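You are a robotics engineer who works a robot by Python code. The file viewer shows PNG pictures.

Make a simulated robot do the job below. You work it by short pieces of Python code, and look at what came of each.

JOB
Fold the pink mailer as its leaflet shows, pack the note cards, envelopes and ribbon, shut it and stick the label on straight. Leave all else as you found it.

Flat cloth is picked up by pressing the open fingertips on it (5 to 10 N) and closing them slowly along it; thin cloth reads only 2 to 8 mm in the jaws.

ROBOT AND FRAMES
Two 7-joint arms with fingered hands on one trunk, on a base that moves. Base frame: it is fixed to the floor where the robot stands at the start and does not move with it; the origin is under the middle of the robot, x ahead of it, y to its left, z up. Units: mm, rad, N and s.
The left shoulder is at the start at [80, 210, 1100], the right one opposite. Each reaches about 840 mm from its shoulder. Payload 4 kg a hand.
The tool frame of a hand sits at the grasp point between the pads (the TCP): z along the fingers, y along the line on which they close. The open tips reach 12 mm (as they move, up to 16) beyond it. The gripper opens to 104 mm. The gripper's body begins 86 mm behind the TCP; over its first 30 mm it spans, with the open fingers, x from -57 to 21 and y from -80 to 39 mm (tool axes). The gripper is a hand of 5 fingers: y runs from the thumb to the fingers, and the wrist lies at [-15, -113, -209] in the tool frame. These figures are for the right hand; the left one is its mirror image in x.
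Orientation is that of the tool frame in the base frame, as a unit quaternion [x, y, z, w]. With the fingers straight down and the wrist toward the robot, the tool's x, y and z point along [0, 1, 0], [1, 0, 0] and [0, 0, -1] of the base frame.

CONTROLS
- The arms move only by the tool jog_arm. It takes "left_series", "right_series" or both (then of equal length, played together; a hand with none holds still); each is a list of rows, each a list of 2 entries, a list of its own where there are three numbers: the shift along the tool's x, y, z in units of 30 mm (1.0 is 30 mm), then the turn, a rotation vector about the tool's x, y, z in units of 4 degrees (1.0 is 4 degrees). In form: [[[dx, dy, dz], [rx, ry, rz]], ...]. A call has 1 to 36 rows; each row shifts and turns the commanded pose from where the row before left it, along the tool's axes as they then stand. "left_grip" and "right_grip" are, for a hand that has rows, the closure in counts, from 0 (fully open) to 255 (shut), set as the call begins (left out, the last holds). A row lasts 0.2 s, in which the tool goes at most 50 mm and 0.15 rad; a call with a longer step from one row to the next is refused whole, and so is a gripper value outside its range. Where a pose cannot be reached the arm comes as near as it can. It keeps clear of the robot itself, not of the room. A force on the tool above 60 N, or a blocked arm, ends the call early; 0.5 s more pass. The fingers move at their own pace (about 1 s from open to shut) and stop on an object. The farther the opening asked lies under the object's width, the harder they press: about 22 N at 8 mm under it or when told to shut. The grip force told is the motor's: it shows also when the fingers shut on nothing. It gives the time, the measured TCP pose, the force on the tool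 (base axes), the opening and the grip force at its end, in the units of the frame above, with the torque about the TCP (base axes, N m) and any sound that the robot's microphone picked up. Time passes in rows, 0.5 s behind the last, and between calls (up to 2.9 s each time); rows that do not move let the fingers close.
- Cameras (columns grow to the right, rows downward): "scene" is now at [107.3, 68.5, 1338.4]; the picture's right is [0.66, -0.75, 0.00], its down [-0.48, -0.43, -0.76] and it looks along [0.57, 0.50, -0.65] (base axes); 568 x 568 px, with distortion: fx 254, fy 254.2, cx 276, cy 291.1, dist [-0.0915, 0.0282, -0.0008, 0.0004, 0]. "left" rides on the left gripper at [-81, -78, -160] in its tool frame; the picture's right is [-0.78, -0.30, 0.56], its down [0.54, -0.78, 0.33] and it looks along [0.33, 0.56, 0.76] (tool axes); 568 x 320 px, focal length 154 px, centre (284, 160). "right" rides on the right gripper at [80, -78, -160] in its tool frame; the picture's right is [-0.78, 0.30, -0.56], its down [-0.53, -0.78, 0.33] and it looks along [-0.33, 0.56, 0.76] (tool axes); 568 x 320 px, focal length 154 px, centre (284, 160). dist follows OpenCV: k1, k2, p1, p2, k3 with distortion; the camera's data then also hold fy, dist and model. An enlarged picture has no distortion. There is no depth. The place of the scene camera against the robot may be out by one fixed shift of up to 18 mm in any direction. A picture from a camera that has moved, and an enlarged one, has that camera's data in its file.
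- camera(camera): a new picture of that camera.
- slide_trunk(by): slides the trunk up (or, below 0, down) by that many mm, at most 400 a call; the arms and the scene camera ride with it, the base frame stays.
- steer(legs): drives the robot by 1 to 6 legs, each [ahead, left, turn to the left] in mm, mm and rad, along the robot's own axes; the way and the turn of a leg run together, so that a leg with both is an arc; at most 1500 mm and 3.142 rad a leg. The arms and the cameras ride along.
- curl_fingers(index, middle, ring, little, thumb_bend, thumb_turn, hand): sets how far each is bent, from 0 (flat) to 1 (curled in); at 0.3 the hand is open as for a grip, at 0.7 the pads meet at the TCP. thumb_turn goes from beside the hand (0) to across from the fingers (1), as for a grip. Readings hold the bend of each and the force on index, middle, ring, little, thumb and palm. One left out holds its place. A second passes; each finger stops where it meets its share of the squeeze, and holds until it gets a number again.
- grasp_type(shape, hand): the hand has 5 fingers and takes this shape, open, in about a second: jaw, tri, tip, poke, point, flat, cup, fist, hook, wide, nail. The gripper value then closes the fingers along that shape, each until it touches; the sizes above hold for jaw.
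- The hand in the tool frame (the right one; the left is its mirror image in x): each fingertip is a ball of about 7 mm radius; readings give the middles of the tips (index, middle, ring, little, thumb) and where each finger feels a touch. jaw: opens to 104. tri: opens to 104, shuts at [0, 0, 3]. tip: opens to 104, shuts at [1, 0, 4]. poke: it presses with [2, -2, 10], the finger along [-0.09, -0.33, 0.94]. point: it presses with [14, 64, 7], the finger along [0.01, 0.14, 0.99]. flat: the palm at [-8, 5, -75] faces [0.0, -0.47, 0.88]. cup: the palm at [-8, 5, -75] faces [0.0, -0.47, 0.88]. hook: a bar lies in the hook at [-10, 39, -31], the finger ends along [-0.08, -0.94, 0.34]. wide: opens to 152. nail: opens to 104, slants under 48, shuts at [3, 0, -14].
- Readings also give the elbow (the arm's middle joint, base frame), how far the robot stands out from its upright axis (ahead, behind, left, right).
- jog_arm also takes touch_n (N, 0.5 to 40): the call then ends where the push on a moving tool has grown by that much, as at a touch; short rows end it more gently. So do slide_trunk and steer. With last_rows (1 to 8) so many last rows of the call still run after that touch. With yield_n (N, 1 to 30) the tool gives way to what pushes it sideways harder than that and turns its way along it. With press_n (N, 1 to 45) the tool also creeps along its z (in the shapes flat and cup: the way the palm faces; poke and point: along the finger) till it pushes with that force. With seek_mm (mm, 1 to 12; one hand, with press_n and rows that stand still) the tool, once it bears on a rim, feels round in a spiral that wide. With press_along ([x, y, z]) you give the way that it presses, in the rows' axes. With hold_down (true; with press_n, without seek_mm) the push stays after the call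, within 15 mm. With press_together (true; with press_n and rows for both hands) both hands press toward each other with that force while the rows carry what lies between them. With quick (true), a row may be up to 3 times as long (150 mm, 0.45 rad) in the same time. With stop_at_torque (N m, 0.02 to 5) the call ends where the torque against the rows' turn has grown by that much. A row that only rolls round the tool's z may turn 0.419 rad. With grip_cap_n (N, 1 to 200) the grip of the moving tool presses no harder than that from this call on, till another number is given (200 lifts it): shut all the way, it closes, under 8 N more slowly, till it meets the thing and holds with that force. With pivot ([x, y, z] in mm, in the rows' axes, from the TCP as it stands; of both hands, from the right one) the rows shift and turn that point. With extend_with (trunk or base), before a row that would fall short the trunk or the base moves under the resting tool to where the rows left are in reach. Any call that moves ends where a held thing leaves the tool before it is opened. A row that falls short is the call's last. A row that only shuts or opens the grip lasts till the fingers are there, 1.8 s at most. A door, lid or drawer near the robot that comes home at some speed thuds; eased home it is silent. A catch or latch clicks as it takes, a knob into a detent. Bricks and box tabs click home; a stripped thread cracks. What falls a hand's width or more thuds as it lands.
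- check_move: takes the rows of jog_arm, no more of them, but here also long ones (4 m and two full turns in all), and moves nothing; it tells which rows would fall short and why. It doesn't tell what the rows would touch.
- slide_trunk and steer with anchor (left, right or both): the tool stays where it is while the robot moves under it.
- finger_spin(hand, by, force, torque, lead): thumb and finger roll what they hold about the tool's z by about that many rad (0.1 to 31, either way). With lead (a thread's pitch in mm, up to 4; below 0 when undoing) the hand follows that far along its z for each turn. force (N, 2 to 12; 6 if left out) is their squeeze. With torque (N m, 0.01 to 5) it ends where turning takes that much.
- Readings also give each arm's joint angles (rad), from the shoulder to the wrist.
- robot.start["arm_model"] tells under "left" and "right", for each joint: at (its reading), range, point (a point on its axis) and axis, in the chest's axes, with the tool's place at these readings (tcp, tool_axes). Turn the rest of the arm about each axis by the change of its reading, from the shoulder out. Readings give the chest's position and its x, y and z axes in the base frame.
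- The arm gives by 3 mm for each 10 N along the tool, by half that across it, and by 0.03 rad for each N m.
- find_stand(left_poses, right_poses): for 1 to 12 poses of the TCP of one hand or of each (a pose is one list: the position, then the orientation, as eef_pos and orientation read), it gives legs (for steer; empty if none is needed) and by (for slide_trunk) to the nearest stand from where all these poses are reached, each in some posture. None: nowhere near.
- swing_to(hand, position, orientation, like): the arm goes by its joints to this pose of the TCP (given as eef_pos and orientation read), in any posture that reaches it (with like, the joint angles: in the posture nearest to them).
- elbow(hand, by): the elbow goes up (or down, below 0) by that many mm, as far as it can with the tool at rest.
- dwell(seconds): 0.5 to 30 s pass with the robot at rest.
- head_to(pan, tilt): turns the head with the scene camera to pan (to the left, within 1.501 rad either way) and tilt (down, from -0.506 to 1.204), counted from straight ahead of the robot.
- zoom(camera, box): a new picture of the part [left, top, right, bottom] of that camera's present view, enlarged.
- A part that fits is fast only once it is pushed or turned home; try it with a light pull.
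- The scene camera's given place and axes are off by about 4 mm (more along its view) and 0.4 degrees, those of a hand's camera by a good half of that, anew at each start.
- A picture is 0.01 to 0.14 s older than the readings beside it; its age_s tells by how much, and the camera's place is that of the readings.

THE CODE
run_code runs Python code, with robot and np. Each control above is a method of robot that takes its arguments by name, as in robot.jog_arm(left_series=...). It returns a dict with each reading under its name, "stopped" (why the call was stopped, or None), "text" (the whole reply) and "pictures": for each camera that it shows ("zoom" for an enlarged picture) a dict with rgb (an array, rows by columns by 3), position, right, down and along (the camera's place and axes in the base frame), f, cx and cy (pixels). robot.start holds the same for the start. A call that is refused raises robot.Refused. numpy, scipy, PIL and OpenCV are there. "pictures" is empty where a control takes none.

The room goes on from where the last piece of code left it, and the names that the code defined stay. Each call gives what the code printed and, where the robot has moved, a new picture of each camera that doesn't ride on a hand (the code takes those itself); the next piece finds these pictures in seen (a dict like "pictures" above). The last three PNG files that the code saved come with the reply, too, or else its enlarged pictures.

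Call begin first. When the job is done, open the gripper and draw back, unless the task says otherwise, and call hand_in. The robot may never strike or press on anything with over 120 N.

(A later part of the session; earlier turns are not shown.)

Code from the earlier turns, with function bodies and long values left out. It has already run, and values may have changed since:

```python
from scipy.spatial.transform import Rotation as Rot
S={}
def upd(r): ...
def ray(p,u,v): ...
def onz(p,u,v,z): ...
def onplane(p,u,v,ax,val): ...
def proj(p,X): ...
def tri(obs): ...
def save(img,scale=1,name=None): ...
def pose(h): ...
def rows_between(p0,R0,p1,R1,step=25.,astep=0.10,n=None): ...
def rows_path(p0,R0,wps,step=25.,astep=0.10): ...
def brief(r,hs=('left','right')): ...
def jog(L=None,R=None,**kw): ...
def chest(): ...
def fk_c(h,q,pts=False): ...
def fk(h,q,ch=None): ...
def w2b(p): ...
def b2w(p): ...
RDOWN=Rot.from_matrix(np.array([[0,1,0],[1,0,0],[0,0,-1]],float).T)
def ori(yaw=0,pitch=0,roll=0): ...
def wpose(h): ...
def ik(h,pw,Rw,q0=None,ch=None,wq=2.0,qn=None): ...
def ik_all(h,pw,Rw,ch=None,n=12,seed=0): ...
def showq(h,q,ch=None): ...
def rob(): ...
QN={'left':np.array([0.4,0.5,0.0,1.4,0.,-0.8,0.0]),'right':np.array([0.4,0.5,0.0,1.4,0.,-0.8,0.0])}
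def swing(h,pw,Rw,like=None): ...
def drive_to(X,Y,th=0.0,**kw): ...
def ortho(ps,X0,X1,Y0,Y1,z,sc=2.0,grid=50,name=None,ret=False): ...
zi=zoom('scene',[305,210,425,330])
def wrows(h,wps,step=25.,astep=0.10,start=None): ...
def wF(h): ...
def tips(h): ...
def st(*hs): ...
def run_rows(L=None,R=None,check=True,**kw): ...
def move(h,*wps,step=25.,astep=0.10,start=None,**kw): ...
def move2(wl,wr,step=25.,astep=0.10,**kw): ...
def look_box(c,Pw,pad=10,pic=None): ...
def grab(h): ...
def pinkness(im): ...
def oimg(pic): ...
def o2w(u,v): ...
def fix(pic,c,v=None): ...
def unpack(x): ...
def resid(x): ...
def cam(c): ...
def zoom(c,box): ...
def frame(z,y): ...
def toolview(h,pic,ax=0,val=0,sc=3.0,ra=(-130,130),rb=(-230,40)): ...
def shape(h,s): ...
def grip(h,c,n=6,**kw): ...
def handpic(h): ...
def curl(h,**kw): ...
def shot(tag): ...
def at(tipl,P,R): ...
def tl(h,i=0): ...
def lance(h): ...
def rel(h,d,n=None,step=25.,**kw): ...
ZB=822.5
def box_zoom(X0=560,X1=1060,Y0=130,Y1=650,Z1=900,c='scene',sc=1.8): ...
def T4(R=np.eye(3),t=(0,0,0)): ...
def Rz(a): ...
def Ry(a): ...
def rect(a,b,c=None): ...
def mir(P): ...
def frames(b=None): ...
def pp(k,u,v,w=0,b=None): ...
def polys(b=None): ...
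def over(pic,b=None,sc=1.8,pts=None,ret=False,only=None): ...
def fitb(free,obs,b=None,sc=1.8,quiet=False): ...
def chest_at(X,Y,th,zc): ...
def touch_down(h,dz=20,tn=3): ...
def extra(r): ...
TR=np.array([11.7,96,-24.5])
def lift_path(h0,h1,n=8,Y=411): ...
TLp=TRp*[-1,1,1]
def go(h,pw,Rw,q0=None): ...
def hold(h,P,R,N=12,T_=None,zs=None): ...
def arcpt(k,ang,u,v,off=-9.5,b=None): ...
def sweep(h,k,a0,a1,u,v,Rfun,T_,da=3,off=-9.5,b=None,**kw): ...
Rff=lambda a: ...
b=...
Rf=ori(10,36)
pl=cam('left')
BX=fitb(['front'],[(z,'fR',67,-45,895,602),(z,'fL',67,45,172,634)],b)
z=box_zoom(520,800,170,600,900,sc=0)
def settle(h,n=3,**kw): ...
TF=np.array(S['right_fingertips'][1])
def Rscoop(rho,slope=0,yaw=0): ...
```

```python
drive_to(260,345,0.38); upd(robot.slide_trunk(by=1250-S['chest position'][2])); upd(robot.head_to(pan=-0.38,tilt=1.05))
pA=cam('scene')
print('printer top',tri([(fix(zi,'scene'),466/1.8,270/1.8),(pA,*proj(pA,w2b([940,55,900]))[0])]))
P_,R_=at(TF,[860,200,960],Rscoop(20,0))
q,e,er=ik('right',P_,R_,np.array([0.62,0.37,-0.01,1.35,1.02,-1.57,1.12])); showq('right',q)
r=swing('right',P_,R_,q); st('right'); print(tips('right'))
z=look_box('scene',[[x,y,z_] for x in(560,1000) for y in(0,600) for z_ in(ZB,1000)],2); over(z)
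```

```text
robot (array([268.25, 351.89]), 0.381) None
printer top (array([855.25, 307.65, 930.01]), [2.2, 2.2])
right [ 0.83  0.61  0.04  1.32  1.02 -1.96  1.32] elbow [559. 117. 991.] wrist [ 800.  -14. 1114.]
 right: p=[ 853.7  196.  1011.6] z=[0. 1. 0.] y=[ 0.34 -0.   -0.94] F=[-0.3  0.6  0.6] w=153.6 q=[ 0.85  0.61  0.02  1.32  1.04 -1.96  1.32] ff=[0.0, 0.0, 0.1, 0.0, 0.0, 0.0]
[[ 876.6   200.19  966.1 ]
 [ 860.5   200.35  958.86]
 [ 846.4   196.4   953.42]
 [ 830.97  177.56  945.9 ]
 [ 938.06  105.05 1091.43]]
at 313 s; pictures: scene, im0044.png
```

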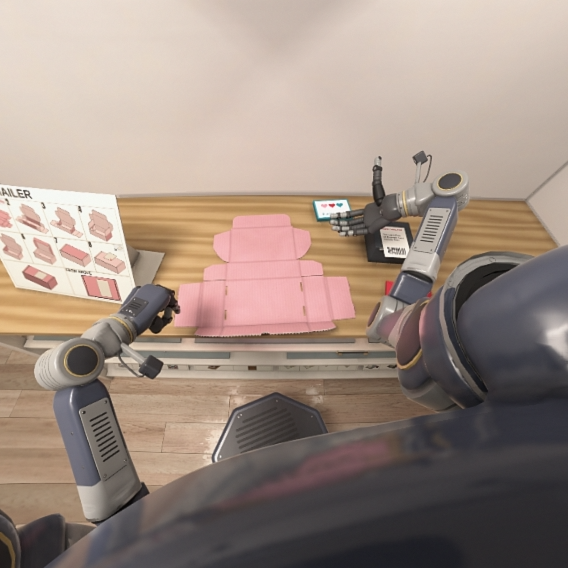

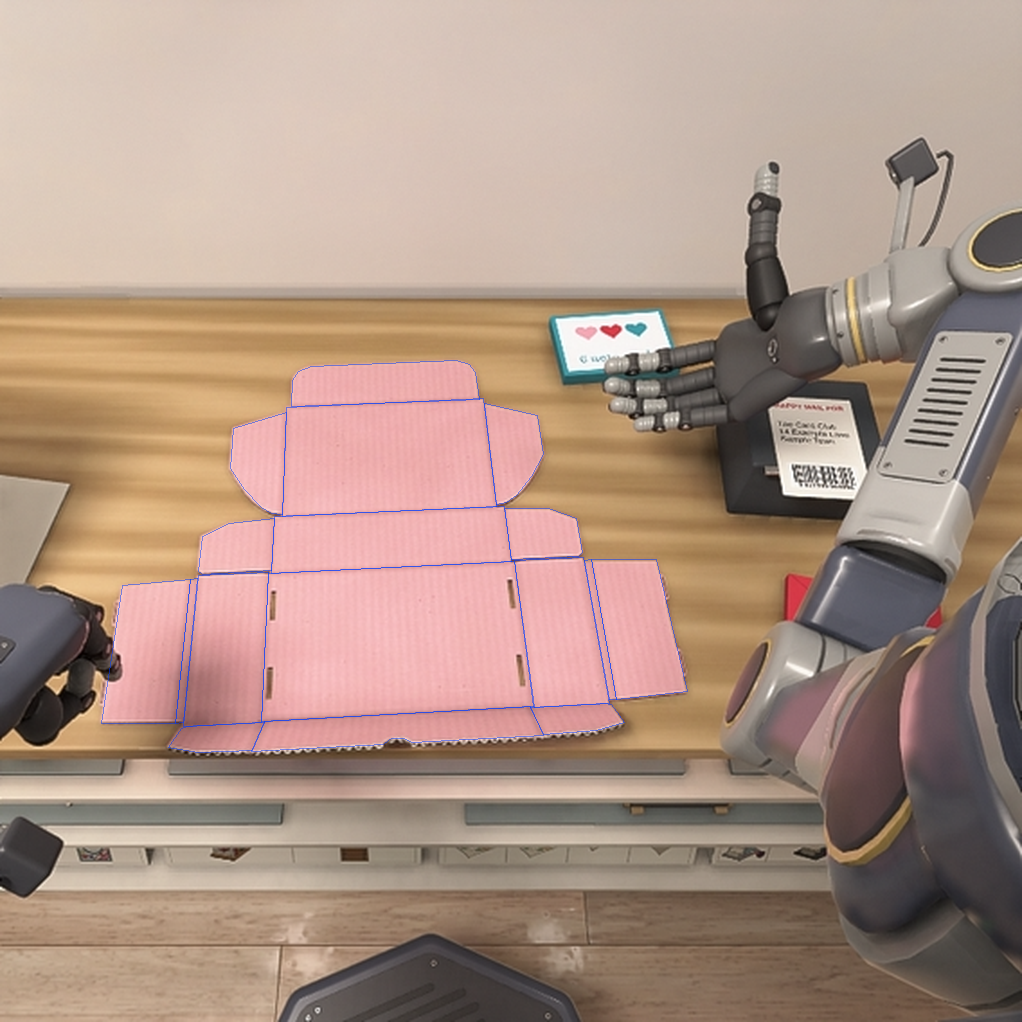

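```python
CMD={}
_move=move
def move(h,*wps,cont=False,**kw):
    r=_move(h,*wps,start=(CMD[h] if cont else None),**kw)
    CMD[h]=wpose(h) if r['stopped'] else (np.array(wps[-1][0],float),wps[-1][1])
    return r
RLh=ori(-40,19)
move('left',at(TLp,[592,412,920],RLh)); move('left',at(TLp,[592,412,874],RLh)); print(tips('left')[0])
move('left',at(TLp,[590,412,858],RLh),at(TLp,[586,412,843],RLh),step=2,cont=True); st('left'); print(tips('left')[0])
z=look_box('scene',[[x,y,z_] for x in(560,1000) for y in(100,600) for z_ in(ZB,950)],2); over(z)
```

```text
[590.83 414.15 873.8 ]
 left: p=[588.1 416.2 848.2] z=[ 0.24 -0.21 -0.95] y=[ 0.73 -0.61  0.32] F=[0.6 0.7 2.8] w=0.0 q=[-0.19 -0.28 -0.29  1.92  0.58 -0.9  -0.83] ff=[2.4, 0.0, 0.0, 0.1, 0.0, 0.0]
[587.55 414.57 845.87]
at 320 s; pictures: scene, im0045.png
```

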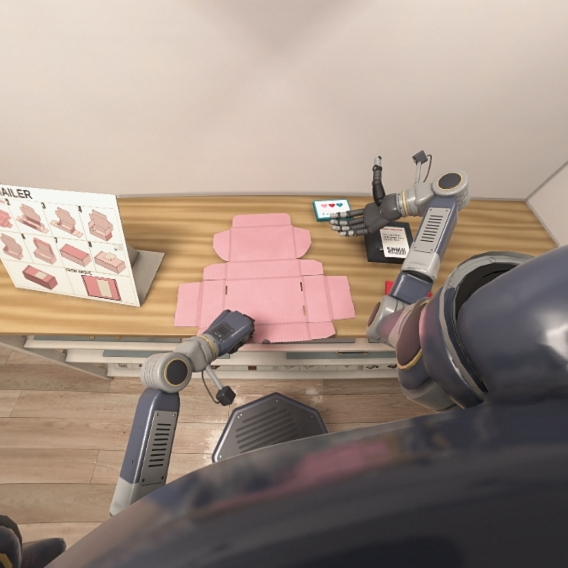

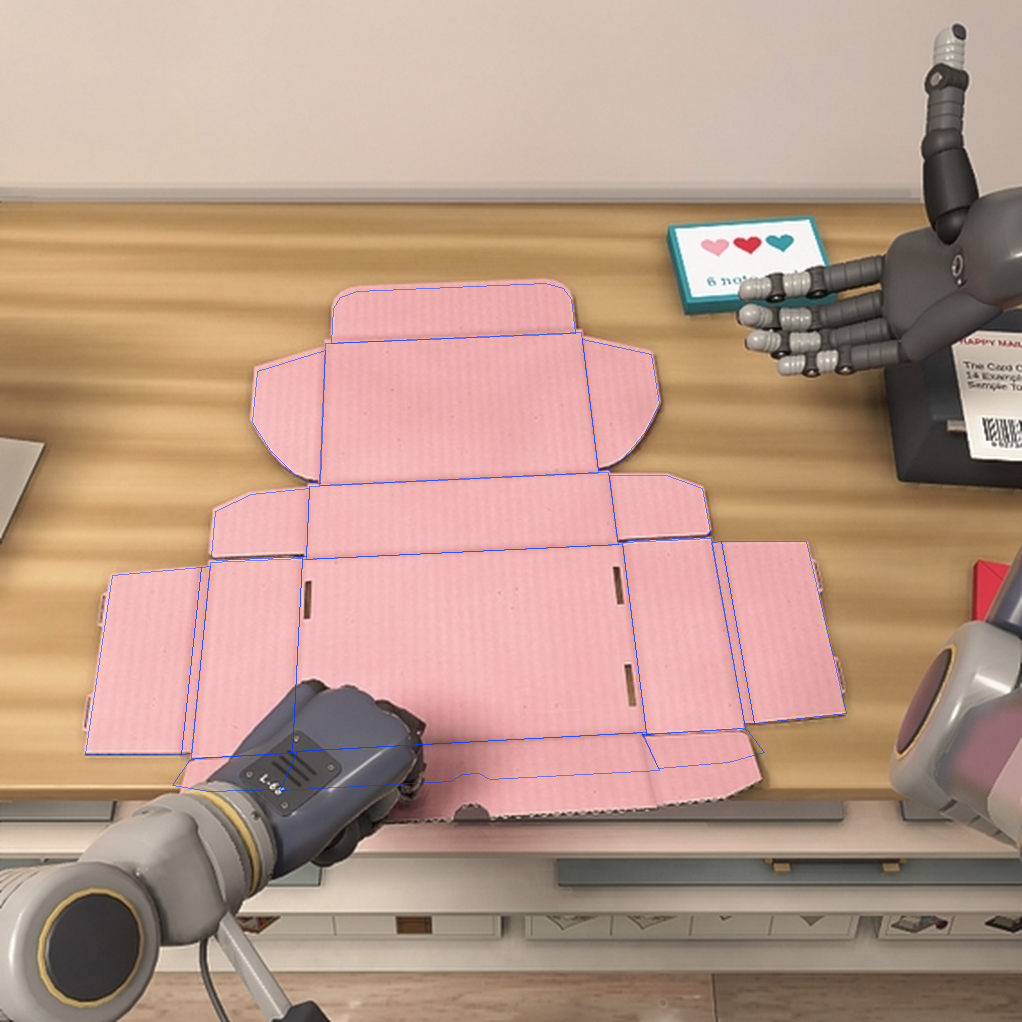

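```python
move('left',at(TLp,[584,412,832],RLh),step=1.5,cont=True); st('left'); print(tips('left')[0])
z=look_box('scene',[[x,y,z_] for x in(560,1000) for y in(100,600) for z_ in(ZB,950)],2); over(z)
```

```text
left: p=[584.5 417.3 835.8] z=[ 0.24 -0.21 -0.95] y=[ 0.73 -0.61  0.32] F=[-0.4 -0.5  3.5] w=0.0 q=[-0.2  -0.29 -0.27  1.89  0.61 -0.87 -0.87] ff=[2.8, 0.0, 0.1, 0.0, 0.0, 0.0]
[583.91 415.66 833.47]
at 322 s; pictures: scene, im0046.png
```

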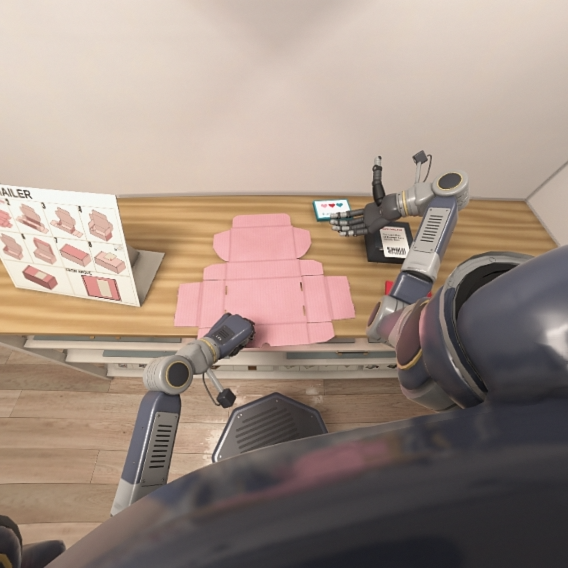

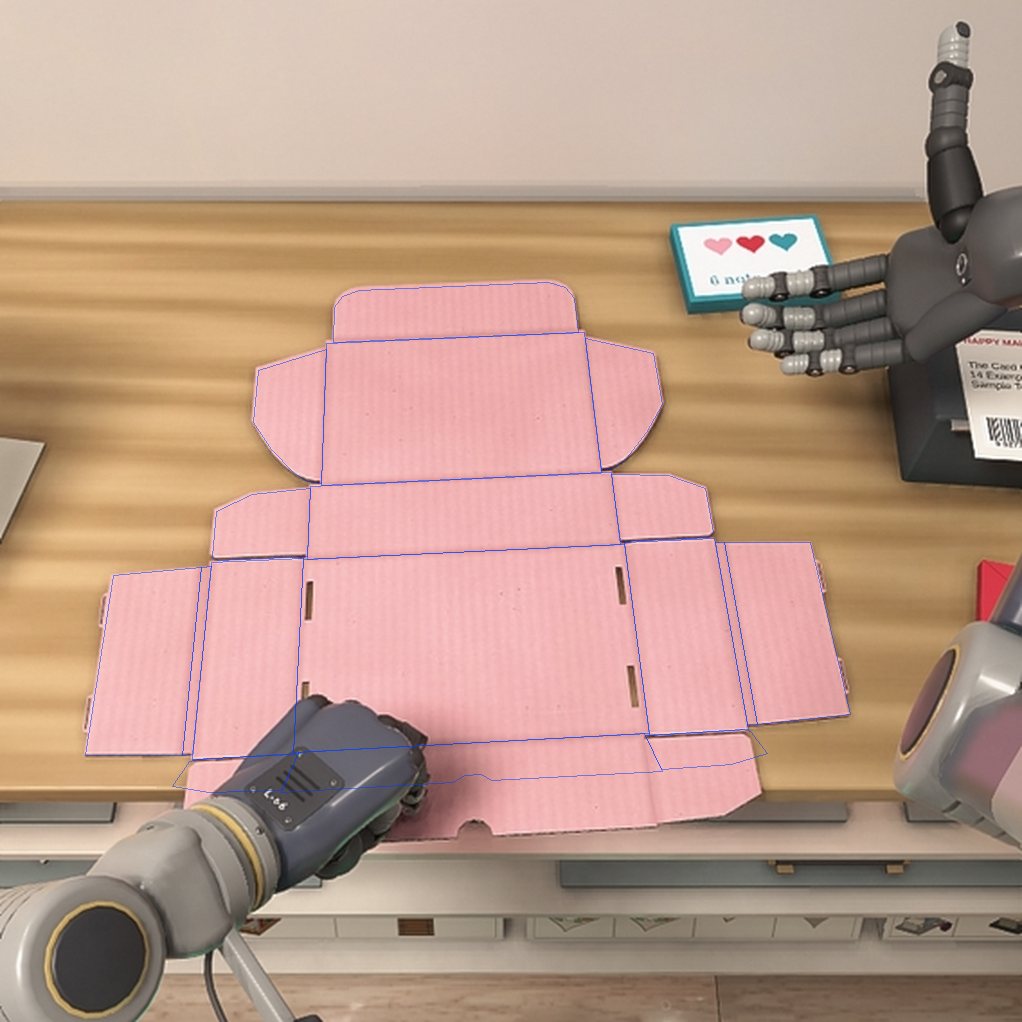

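```python
move('left',at(TLp,[588,412,880],RLh),step=4,cont=True); move('left',at(TLp,[620,480,980],RLh))
move('right',([780,150,1060],Rscoop(70,30,-20)),([720,130,1040],ori(40,25)))
drive_to(205,385,0.03); upd(robot.slide_trunk(by=1280-S['chest position'][2])); upd(robot.head_to(pan=0,tilt=1.0))
lance('right'); st()
z=box_zoom(520,800,170,600,900,sc=0); BX['front']=27; over(z)
```

```text
robot (array([213.24, 396.38]), 0.032999999999999974) None
 left: p=[ 586.2  401.1 1011.6] z=[ 0.17 -0.28 -0.95] y=[ 0.47 -0.82  0.33] F=[-1.5 -0.   0.1] w=0.0 q=[-0.08  0.07 -0.16  2.14  0.68 -1.45 -0.64] ff=[0.0, 0.0, 0.0, 0.1, 0.1, 0.0]
 right: p=[ 560.    31.5 1074.6] z=[ 0.4   0.15 -0.91] y=[0.85 0.31 0.42] F=[ 0.1 -0.5 -0.2] w=45.2 q=[ 1.27  0.26 -0.02  2.12  1.22 -1.91 -0.82] ff=[0.1, 0.0, 0.0, 0.1, 0.0, 0.0]
at 340 s; pictures: scene, im0047.png
```

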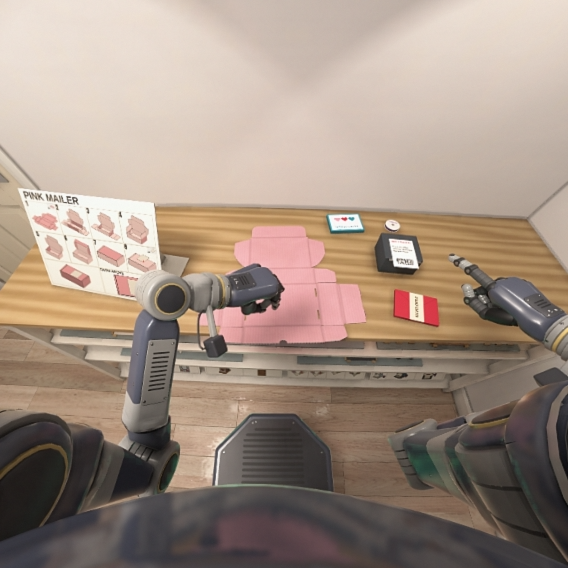

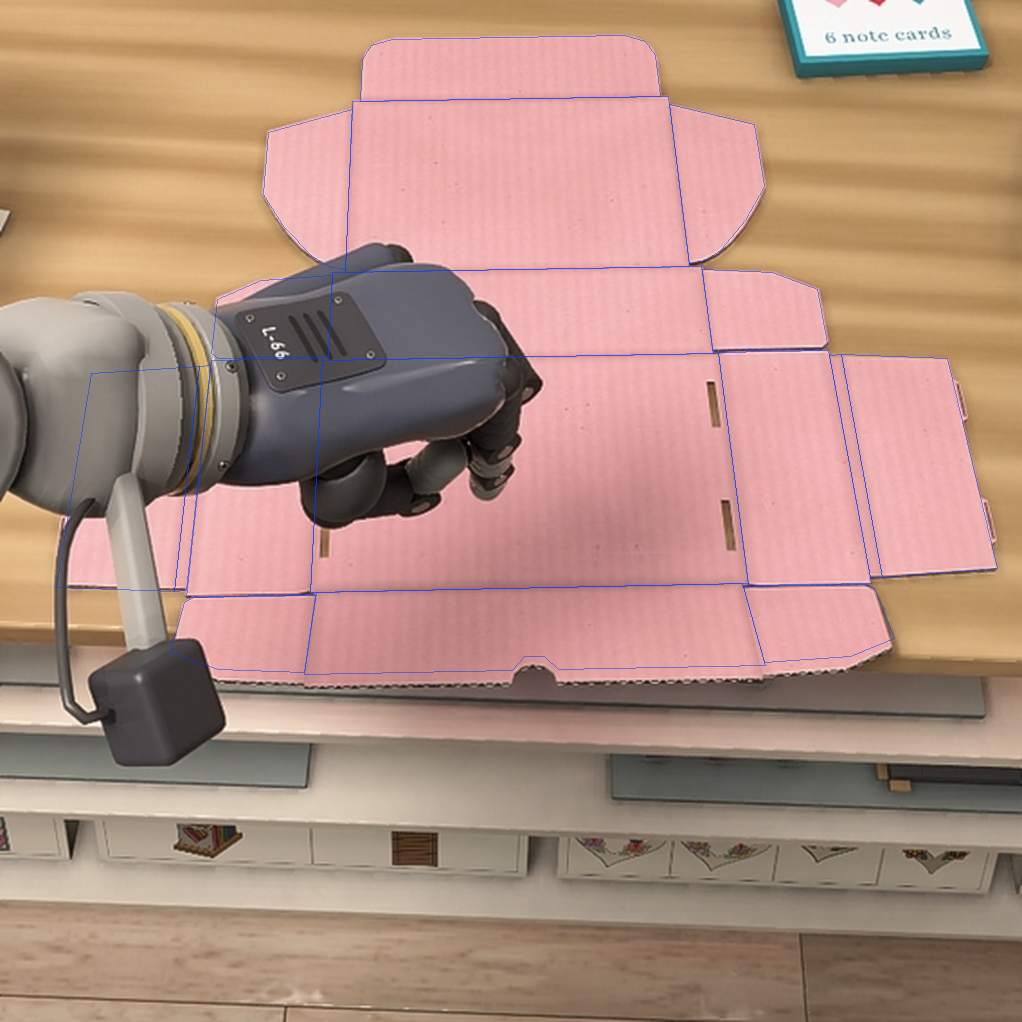

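```python
BX['front']=21
RLh=ori(-75,18)
move('left',at(TLp,[712,361,900],RLh)); hold('left',[712,361],RLh,25)
Rff=lambda a: ori(8,np.interp(a,[0,55,90,125,145],[48,48,34,5,-10]))
move('right',at(TR,[560,200,980],ori(15,35)),at(TR,[520,330,900],Rff(0)),at(TR,[530,350,822],Rff(0)))
move('right',at(TR,arcpt('front',13,49,25),Rff(0)),step=10)
for a0,a1 in((13,60),(60,95),(95,120),(120,140)): sweep('right','front',a0,a1,49,25,Rff,TR,cont=True); print(S['right_bend'][0],tl('right'),arcpt('front',a1,49,25))
z=box_zoom(520,800,170,600,900,sc=0); b=dict(BX); b['front']=135; over(z,b)
pl=cam('left'); over(pl,b,2)
```

```text
>> stopped in row 8 (left hand): the force on the tool changed by as much as was asked; the commanded pose now lies on the row's line, as far along as the tool got
hold left [712.1 362.  830.2] [27.3, 0.0, 0.0, 0.1, 0.1, 0.0] [-7.5  1.7 26.8]
front 60 tip [593.3 350.4 859.9] ff [23.9, 0.0, 0.1, 0.0, 0.0, 0.0] [4.5, 0.0, 0.0, 0.1, 0.0, 0.0] F [-3.  -1.9 -2.3]
0.01 [ 12.   95.1 -23.8] [595.01 350.66 860.19]
front 95 tip [621.5 357.3 868.9] ff [23.3, 0.1, 0.0, 0.1, 0.0, 0.0] [4.3, 0.0, 0.1, 0.0, 0.1, 0.0] F [-3.3 -1.8  1.1]
0.02 [ 18.   92.7 -19.6] [622.51 352.13 872.14]
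front 120 tip [642.4 354.4 869.8] ff [22.8, 0.0, 0.1, 0.0, 0.0, 0.0] [7.0, 0.0, 0.0, 0.0, 0.0, 0.0] F [-5.7  2.6 -1.5]
0.0 [  8.1  95.  -23.5] [643.94 353.27 869.69]
front 140 tip [659.7 355.  864.5] ff [23.1, 0.1, 0.0, 0.0, 0.1, 0.0] [4.4, 0.0, 0.0, 0.0, 0.1, 0.0] F [-5.2 -0.4  0.9]
0.0 [ 13.2  97.4 -25.6] [659.08 354.08 861.27]
at 367 s; pictures: scene, im0048.png, im0049.png
```

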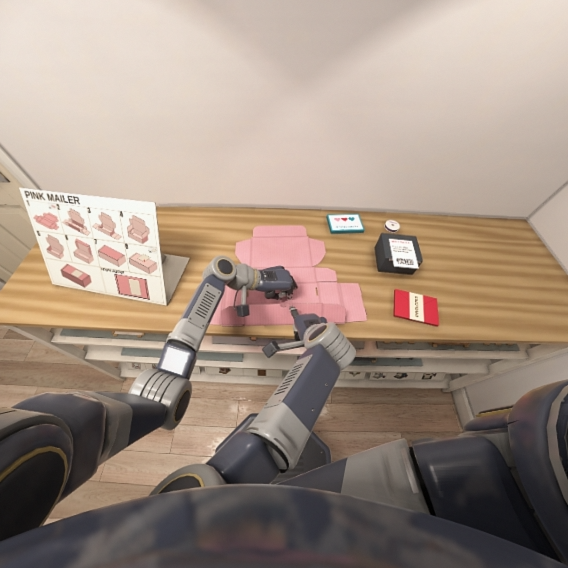

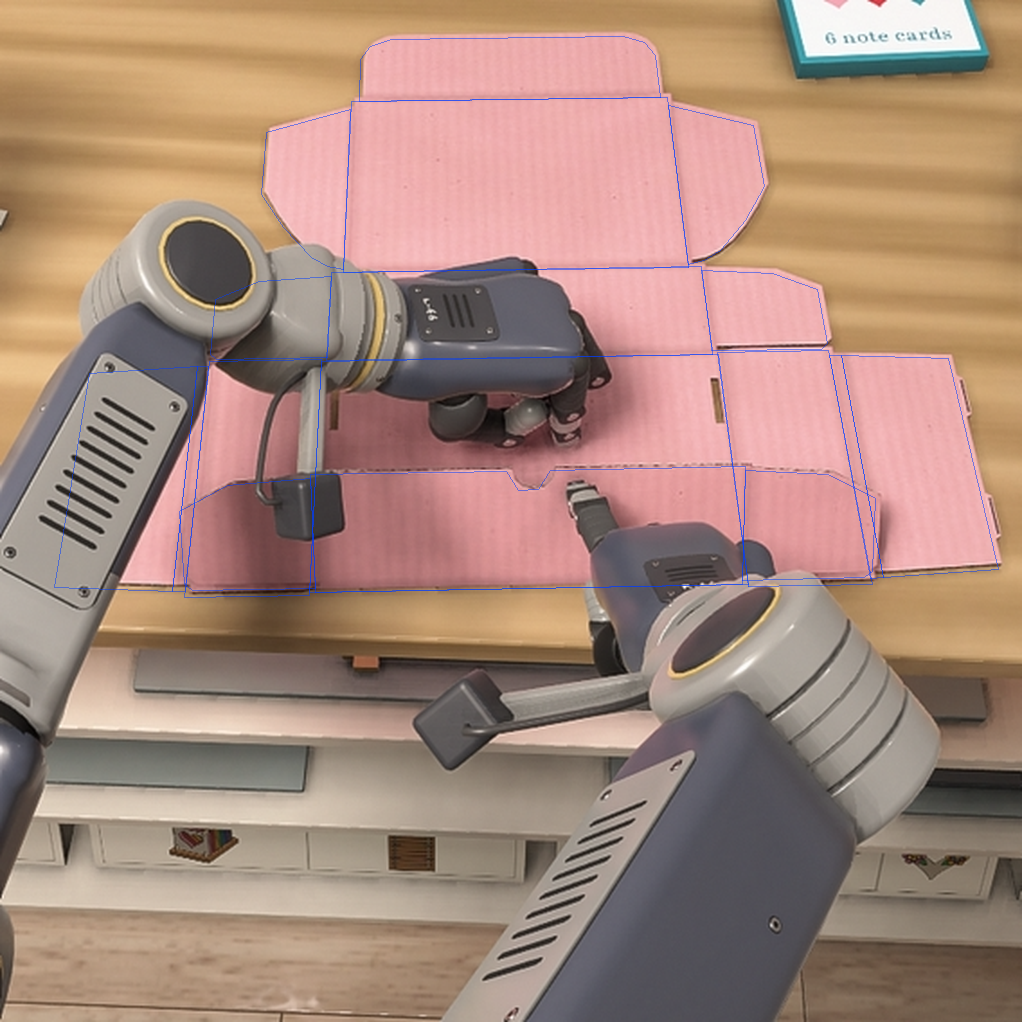

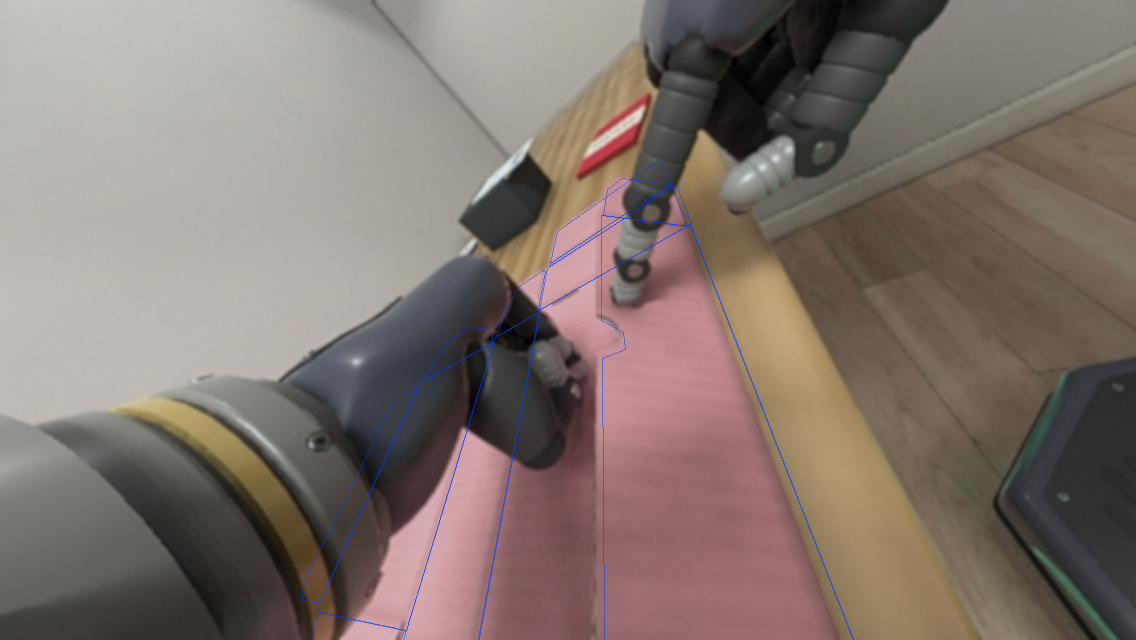

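```python
sweep('right','front',140,72,49,25,Rff,TR,cont=True,da=5)
move('right',at(TR,[570,330,880],ori(15,36)),cont=True); st('right')
z=box_zoom(520,800,170,600,900,sc=0); b=dict(BX); b['front']=85; over(z,b)
```

```text
Traceback (most recent call last):
  File "code40", line 22, in sweep
    r=move(h,*[at(T_,arcpt(k,a,u,v,off,b),Rfun(a)),][:0],*[at(T_,arcpt(k,a,u,v,off,b),Rfun(a)) for a in np.linspace(a0,a1,n+1)[1:]],step=12,**kw)
  File "code48", line 5, in move
    r=_move(h,*wps,start=(CMD[h] if cont else None),**kw)
  File "code17", line 32, in move
    return run_rows(**{('L' if h=='left' else 'R'):rows},**kw)
  File "code17", line 26, in run_rows
    if not c.startswith('every row is in reach'): raise RuntimeError(c)
                                                  ^^^^^^^^^^^^^^^^^^^^^
RuntimeError: right hand would fall short: row 3, 4, 5, 6, 7, 8, 9, 10, 11, 12, 13, 14 (row 3: the arm would meet the robot's body; short by 5.0 mm and 0.07 rad; another posture of the arm reaches the last pose; with extend_with the robot looks for a place from which the rows are in reach)
right fingertips at the last pose, as now bent (base frame): [[488.0, 500.0, 869.0], [406.0, 440.0, 824.0], [407.0, 424.0, 826.0], [410.0, 411.0, 829.0], [442.0, 479.0, 835.0]]
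at 367 s; pictures: scene
```

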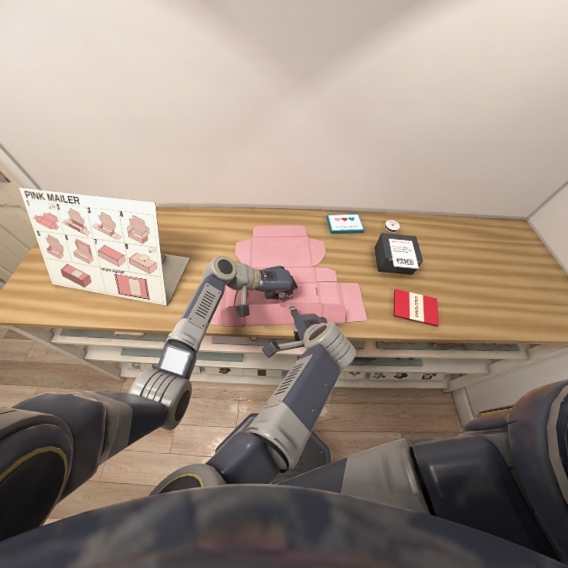

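```python
st(); print(b2w(S['right_elbow']),b2w(S['left_elbow']),b2w(S['chest position']))
def chk(h,*wps,cont=False,step=25):
    rows=wrows(h,wps,step,0.1,CMD[h] if cont else None); t=robot.check_move(**{h+'_series':rows[:36]})['text']; print(len(rows),t.split('\n')[0][:260]); return t.startswith('every')
Rn=CMD['right'][1]
chk('right',at(TR,[640,350,878],Rn),at(TR,[610,345,900],Rn),cont=True,step=8)
chk('right',at(TR,[640,350,878],ori(20,-10)),at(TR,[610,345,900],ori(35,-10)),cont=True,step=8)
chk('right',at(TR,[645,345,880],ori(25,-10)),at(TR,[630,330,905],ori(45,-5)),at(TR,[630,250,960],ori(45,10)),cont=True,step=8)
```

```text
left: p=[716.8 364.6 829.9] z=[ 0.1  -0.32 -0.94] y=[ 0.25 -0.91  0.33] F=[-1.6  0.4 22.5] w=0.0 q=[-0.11  0.43 -0.15  1.05  1.02 -1.11 -1.38] ff=[23.1, 0.1, 0.0, 0.0, 0.1, 0.0]
 right: p=[563.1 328.3 848.5] z=[-0.1  -0.02 -1.  ] y=[ 0.99  0.14 -0.1 ] F=[-5.2 -0.4  0.9] w=46.9 q=[ 1.46 -1.15 -0.88  1.97 -0.38 -0.8  -0.97] ff=[4.4, 0.0, 0.0, 0.0, 0.1, 0.0]
[ 245.16  461.16 1167.2 ] [392.52 601.55 995.6 ] [ 208.59  396.83 1279.7 ]
9 right hand would fall short: row 6, 7, 8, 9 (row 6: the arm would meet the robot's body; short by 4.0 mm and 0.0 rad; another posture of the arm reaches the last pose; with extend_with the robot looks for a place from which the rows are in reach)
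10 every row is in reach
23 every row is in reach
at 367 s; pictures: scene
```

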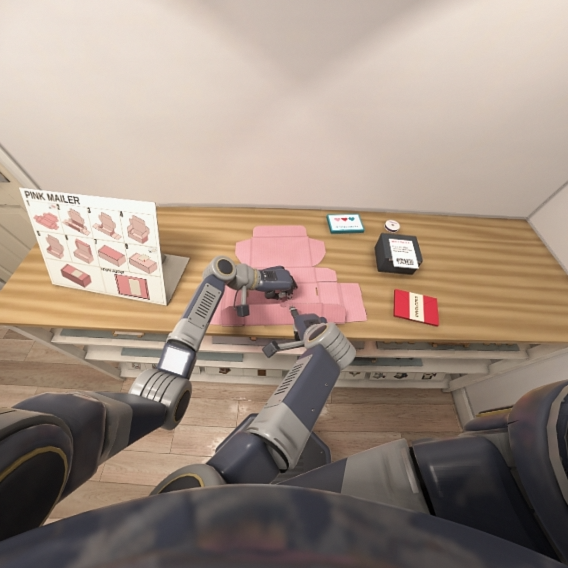

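```python
Rb=lambda a: ori(np.interp(a,[70,110,140],[45,25,8]),np.interp(a,[70,140],[0,-6.25]))
sweep('right','front',140,70,49,25,Rb,TR,cont=True,da=5)
move('right',at(TR,[580,310,900],ori(45,5)),at(TR,[620,230,970],ori(45,10)),cont=True); st('right')
go('right',[600,130,1000],ori(30,20)); st('right')
z=box_zoom(520,800,170,600,900,sc=0); b=dict(BX); b['front']=85; over(z,b)
```

```text
front 70 tip [602.  351.5 866.1] ff [23.7, 0.0, 0.0, 0.0, 0.0, 0.0] [0.0, 0.0, 0.0, 0.0, 0.0, 0.1] F [-0.5 -0.1 -0.5]
 right: p=[564.9 156.7 930.4] z=[ 0.13  0.12 -0.98] y=[0.7  0.7  0.18] F=[-0.4  0.6  0. ] w=45.9 q=[ 1.4  -0.09 -0.62  2.04  0.8  -1.82 -1.26] ff=[0.1, 0.0, 0.1, 0.0, 0.1, 0.0]
right [ 0.61  0.    0.21  2.13  0.95 -1.68 -0.96] elbow [282. 200. 980.] wrist [ 453.   28. 1158.]
 right: p=[ 599.5  130.  1000. ] z=[ 0.3   0.17 -0.94] y=[0.81 0.47 0.34] F=[-0.   0.3  0.2] w=45.9 q=[ 1.26  0.01 -0.43  2.13  0.96 -1.69 -0.97] ff=[0.0, 0.1, 0.1, 0.0, 0.0, 0.0]
at 375 s; pictures: scene, im0050.png
```

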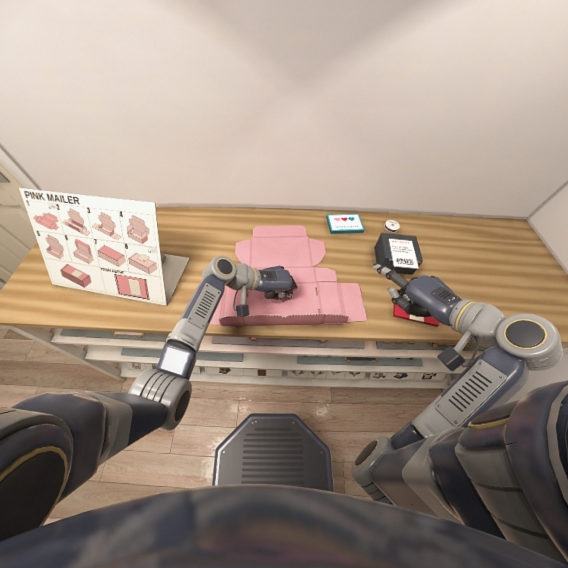

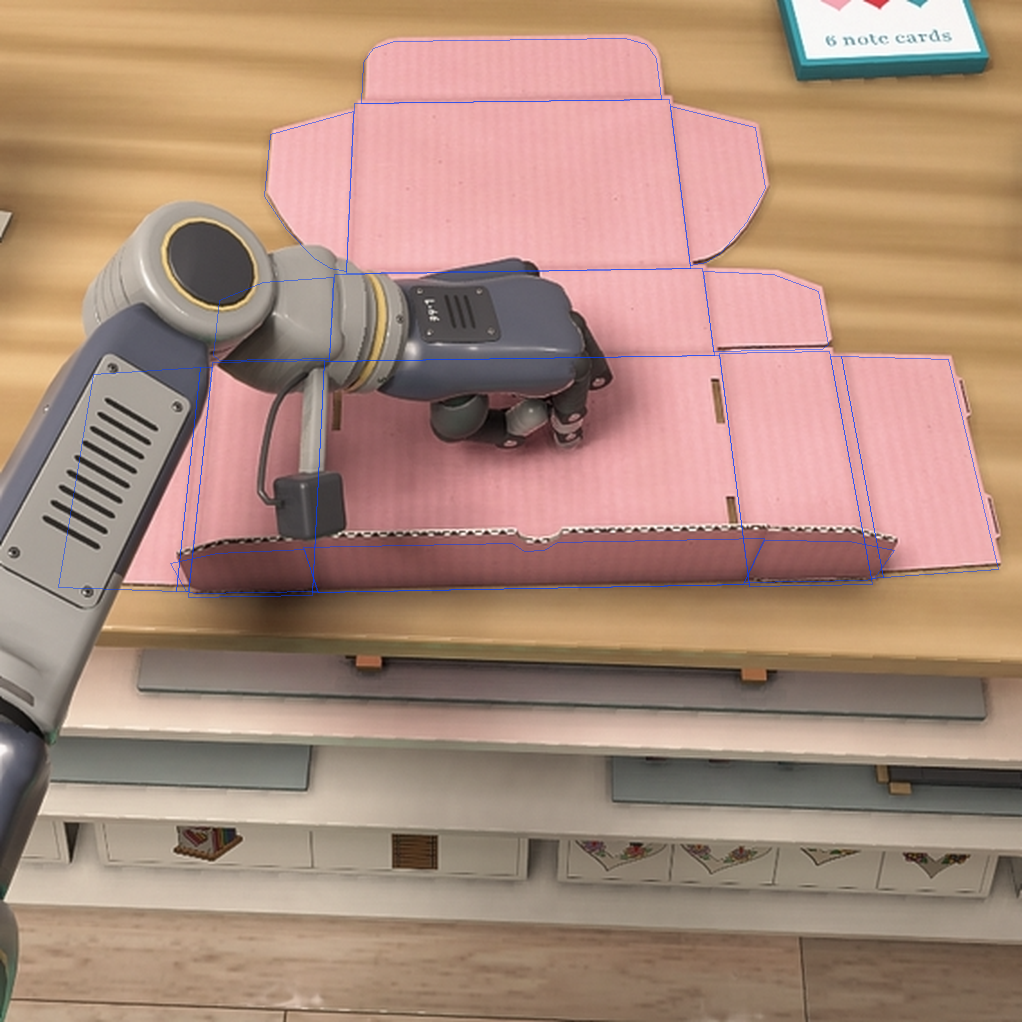

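```python
BX=fitb(['x','y','yaw','front'],[(z,'fR',67,-45,897,538),(z,'fL',67,45,178,554),(z,'iR',61,66.5,951,356),(z,'iR',61,-66.5,1001,564),(z,'dR',53,114,759,123),(z,'dL',53,-114,272,130),(z,'lid',140,-103,671,96)],b)
rel('left',[0,0,110],n=8)
def tilted(al,b=None):
    b=dict(b or BX); far=pp('tuck',57,0,b=b); Rr=Rot.from_rotvec(np.radians(al)*Rz(b['yaw'])[:,1])
    c=far+Rr.apply(np.array([b['x'],b['y'],b['z']])-far); b.update(x=c[0],y=c[1],z=c[2],pitch=al); return b
def pinchpose(al,pt): return pp('front',42,0,-1,b=tilted(al)),ori(BX['yaw'],0)*RDOWN.inv()*Rot.from_euler('y',-pt,degrees=True)*Rot.from_euler('x',-28,degrees=True)*RDOWN
for X,Y,th,zc in((265,350,0.38,1250),(265,350,0.38,1320),(285,350,0.38,1350)):
    ch=chest_at(X,Y,th,zc); print('---',X,Y,th,zc)
    for al,pt in((0,6),(20,-6)):
        q,e,er=ik('left',*pinchpose(al,pt),QN['left'],ch); print(round(e,1),end=' '); showq('left',q,ch)
    q=np.array([0.62,0.37,-0.01,1.35,1.02,-1.57,1.12])
    for P_ in([865,200,845],[865,260,845]):
        q,e,er=ik('right',*at(TF,P_,Rscoop(0,0)),q,ch); print(round(e,1),end=' '); showq('right',q,ch)
```

```text
{'x': 701.5, 'y': 379.1, 'yaw': 3.2, 'front': 88.9} res [0.6 1.1 1.1 0.8 1.7 1.4 0.7]
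--- 265 350 0.38 1250
0.0 left [-0.12 -0.09 -0.6   1.84  0.07 -0.89  0.49] elbow [214. 572. 954.] wrist [ 490.  479. 1029.]
0.0 left [-0.37  0.47 -0.36  1.87  0.29 -1.6   0.73] elbow [380. 580. 975.] wrist [ 566.  483. 1190.]
0.0 right [ 0.82  0.73 -0.05  0.76  0.9  -1.84  1.26] elbow [ 584.  103. 1013.] wrist [ 861.  -14. 1010.]
0.0 right [ 0.7   0.65 -0.05  0.9   0.93 -1.78  1.38] elbow [573. 129. 999.] wrist [ 862.   46. 1010.]
--- 265 350 0.38 1320
0.0 left [-0.07 -0.14 -0.61  1.63  0.12 -0.65  0.39] elbow [ 202.  566. 1026.] wrist [ 490.  479. 1029.]
0.0 left [-0.31  0.31 -0.42  1.79  0.25 -1.37  0.67] elbow [ 333.  586. 1029.] wrist [ 566.  483. 1190.]
0.1 right [ 0.82  0.78 -0.08  0.44  0.89 -1.66  1.06] elbow [ 595.   98. 1093.] wrist [ 861.  -14. 1010.]
0.0 right [ 0.7   0.67 -0.07  0.62  0.92 -1.62  1.18] elbow [ 579.  126. 1073.] wrist [ 862.   46. 1010.]
--- 285 350 0.38 1350
0.0 left [-0.02 -0.22 -0.62  1.58  0.16 -0.55  0.29] elbow [ 201.  555. 1061.] wrist [ 490.  479. 1029.]
0.0 left [-0.26  0.19 -0.48  1.81  0.22 -1.29  0.64] elbow [ 319.  587. 1053.] wrist [ 566.  483. 1190.]
0.1 right [ 0.83  0.73 -0.08  0.42  0.88 -1.62  0.99] elbow [ 603.   99. 1113.] wrist [ 861.  -14. 1010.]
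0.0 right [ 0.72  0.62 -0.08  0.6   0.92 -1.58  1.12] elbow [ 585.  128. 1094.] wrist [ 862.   46. 1010.]
at 377 s; pictures: scene
```

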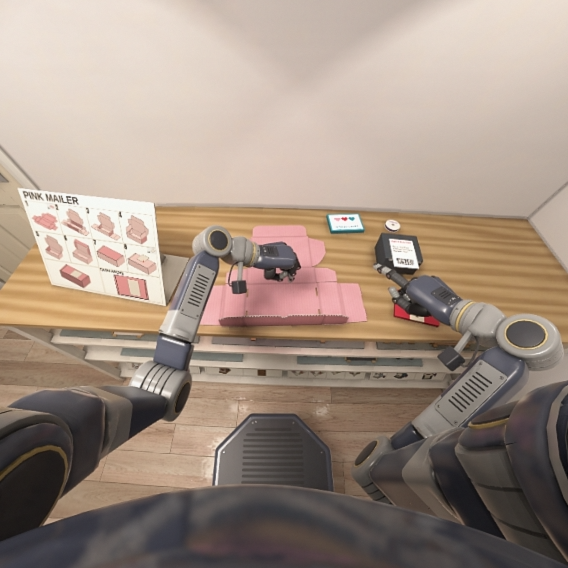

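```python
move('left',([620,340,990],ori(-25,20)))
drive_to(260,345,0.38); upd(robot.slide_trunk(by=1285-S['chest position'][2])); upd(robot.head_to(pan=-0.38,tilt=1.05))
shape('right','jaw'); settle('right',index=0.36,middle=0.36,ring=0.36,little=0.33,thumb_bend=0,thumb_turn=0)
P_,R_=at(TF,[862,170,950],Rscoop(15,0))
q,e,er=ik('right',P_,R_,np.array([0.82,0.73,-0.05,0.96,0.9,-1.84,1.26])); showq('right',q)
r=swing('right',P_,R_,q)
shape('left','jaw'); grip('left',165); print(S['left_fingertips'])
P_,R_=pinchpose(0,6)
move('left',(P_+[0,30,70],R_)); st()
z=look_box('scene',[[x,y,z_] for x in(560,1000) for y in(100,600) for z_ in(ZB,950)],2); over(z)
pl=cam('left'); over(pl,None,2,pts=[P_])
```

```text
robot (array([266.96, 351.73]), 0.375) None
right [0.36, 0.36, 0.35, 0.32, 0.0, 0.01] [[6.1, 51.2, 3.6], [-10.7, 50.8, 4.0], [-27.8, 53.3, 1.9], [-44.2, 54.8, -17.9], [107.1, -46.7, -89.8]]
right [ 0.89  0.66 -0.    1.1   0.98 -1.94  1.22] elbow [ 563.  100. 1033.] wrist [ 816.  -43. 1109.]
[[-6.1, 25.8, 3.3], [10.3, 26.0, 4.5], [27.3, 26.3, 0.3], [42.7, 28.3, -11.7], [-0.4, -25.7, 3.0]]
 left: p=[628.1 405.6 934.6] z=[ 0.12 -0.47 -0.88] y=[0.99 0.06 0.1 ] F=[-0.4  0.6 -0.5] w=38.3 q=[-0.4  -0.09 -0.25  1.97  0.15 -1.01  0.45] ff=[0.0, 0.1, 0.0, 0.0, 0.1, 0.0]
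 right: p=[ 860.6  165.7 1003.9] z=[0. 1. 0.] y=[ 0.25  0.   -0.97] F=[ 0.4 -0.2  0.3] w=154.2 q=[ 0.91  0.66 -0.02  1.1   0.99 -1.94  1.21] ff=[0.0, 0.0, 0.0, 0.1, 0.1, 0.1]
at 397 s; pictures: scene, im0051.png, im0052.png
```

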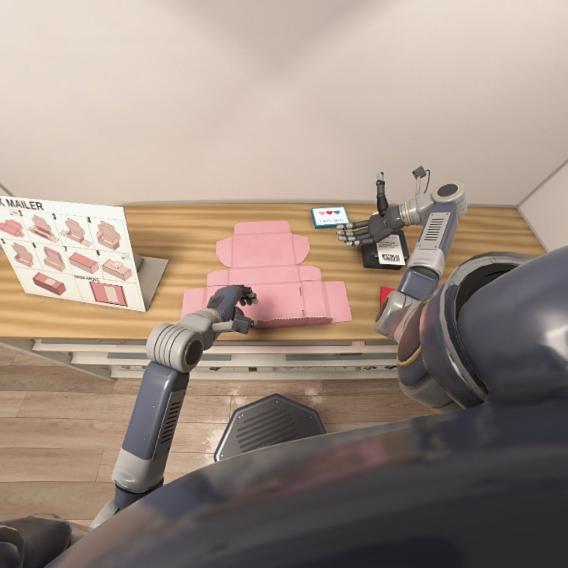

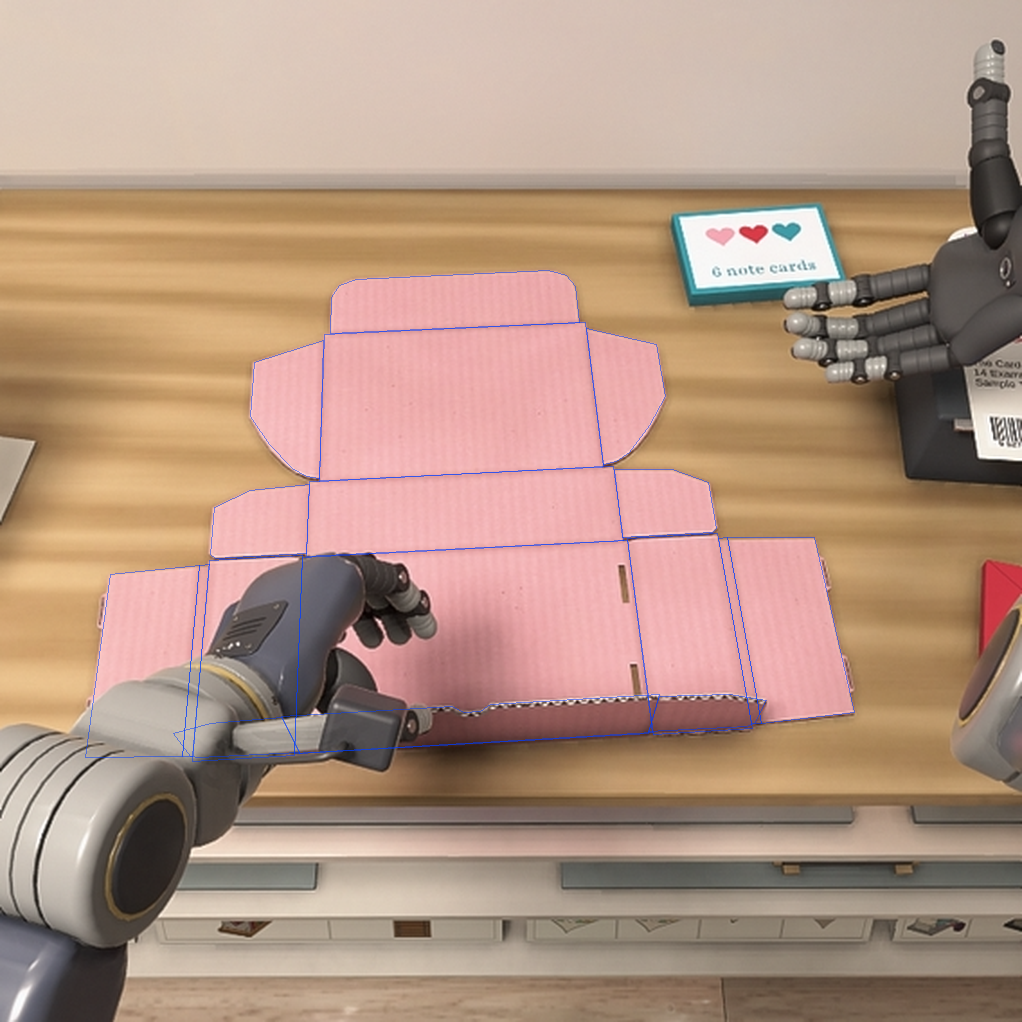

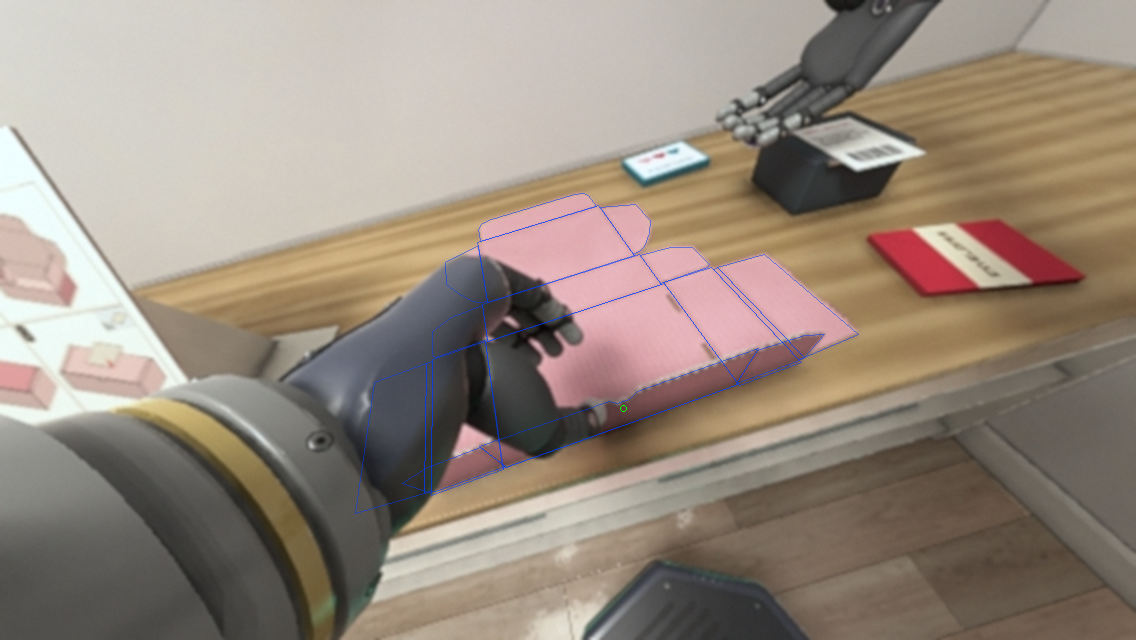

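```python
move('left',(P_+[0,0,2],R_),step=10,touch_n=4); st('left')
r=grip('left',255,n=8,grip_cap_n=12); st('left'); print(S['left_finger_force'],S['left_fingertips'])
CMD['left']=(P_+[0,0,2],R_)
wps=[]
for al in np.linspace(0,20,9)[1:]:
    p_,r_=pinchpose(al,6-0.6*al); wps.append((p_+[0,0,2],r_))
move('left',*wps,step=8,cont=True); st('left')
b=tilted(20)
z=look_box('scene',[[x,y,z_] for x in(560,1000) for y in(100,600) for z_ in(ZB,1000)],2); over(z,b)
```

```text
left: p=[627.1 375.  867.3] z=[ 0.12 -0.46 -0.88] y=[0.99 0.05 0.1 ] F=[ 0.5 -0.  -0.5] w=38.3 q=[-0.44 -0.12 -0.32  1.76  0.04 -0.77  0.55] ff=[0.1, 0.0, 0.0, 0.1, 0.0, 0.0]
 left: p=[627.  374.9 867.5] z=[ 0.12 -0.46 -0.88] y=[0.99 0.05 0.1 ] F=[ 0.1 -0.3  0.1] w=0.0 q=[-0.44 -0.12 -0.32  1.76  0.04 -0.77  0.54] ff=[7.8, 1.1, 2.2, 1.1, 12.2, 0.1]
12.0 [[-7.0, 1.6, 3.8], [11.5, 2.7, 2.9], [28.5, 2.1, -0.2], [43.1, 2.4, -11.8], [0.8, -11.1, 2.6]]
 left: p=[ 666.8  376.5 1003.6] z=[-0.07 -0.47 -0.88] y=[ 0.99  0.05 -0.1 ] F=[ 0.9 -0.5 -0.5] w=0.0 q=[-0.44  0.37 -0.29  1.86  0.22 -1.51  0.68] ff=[8.9, 1.7, 2.2, 0.1, 12.8, 0.1]
at 409 s; pictures: scene, im0053.png
```

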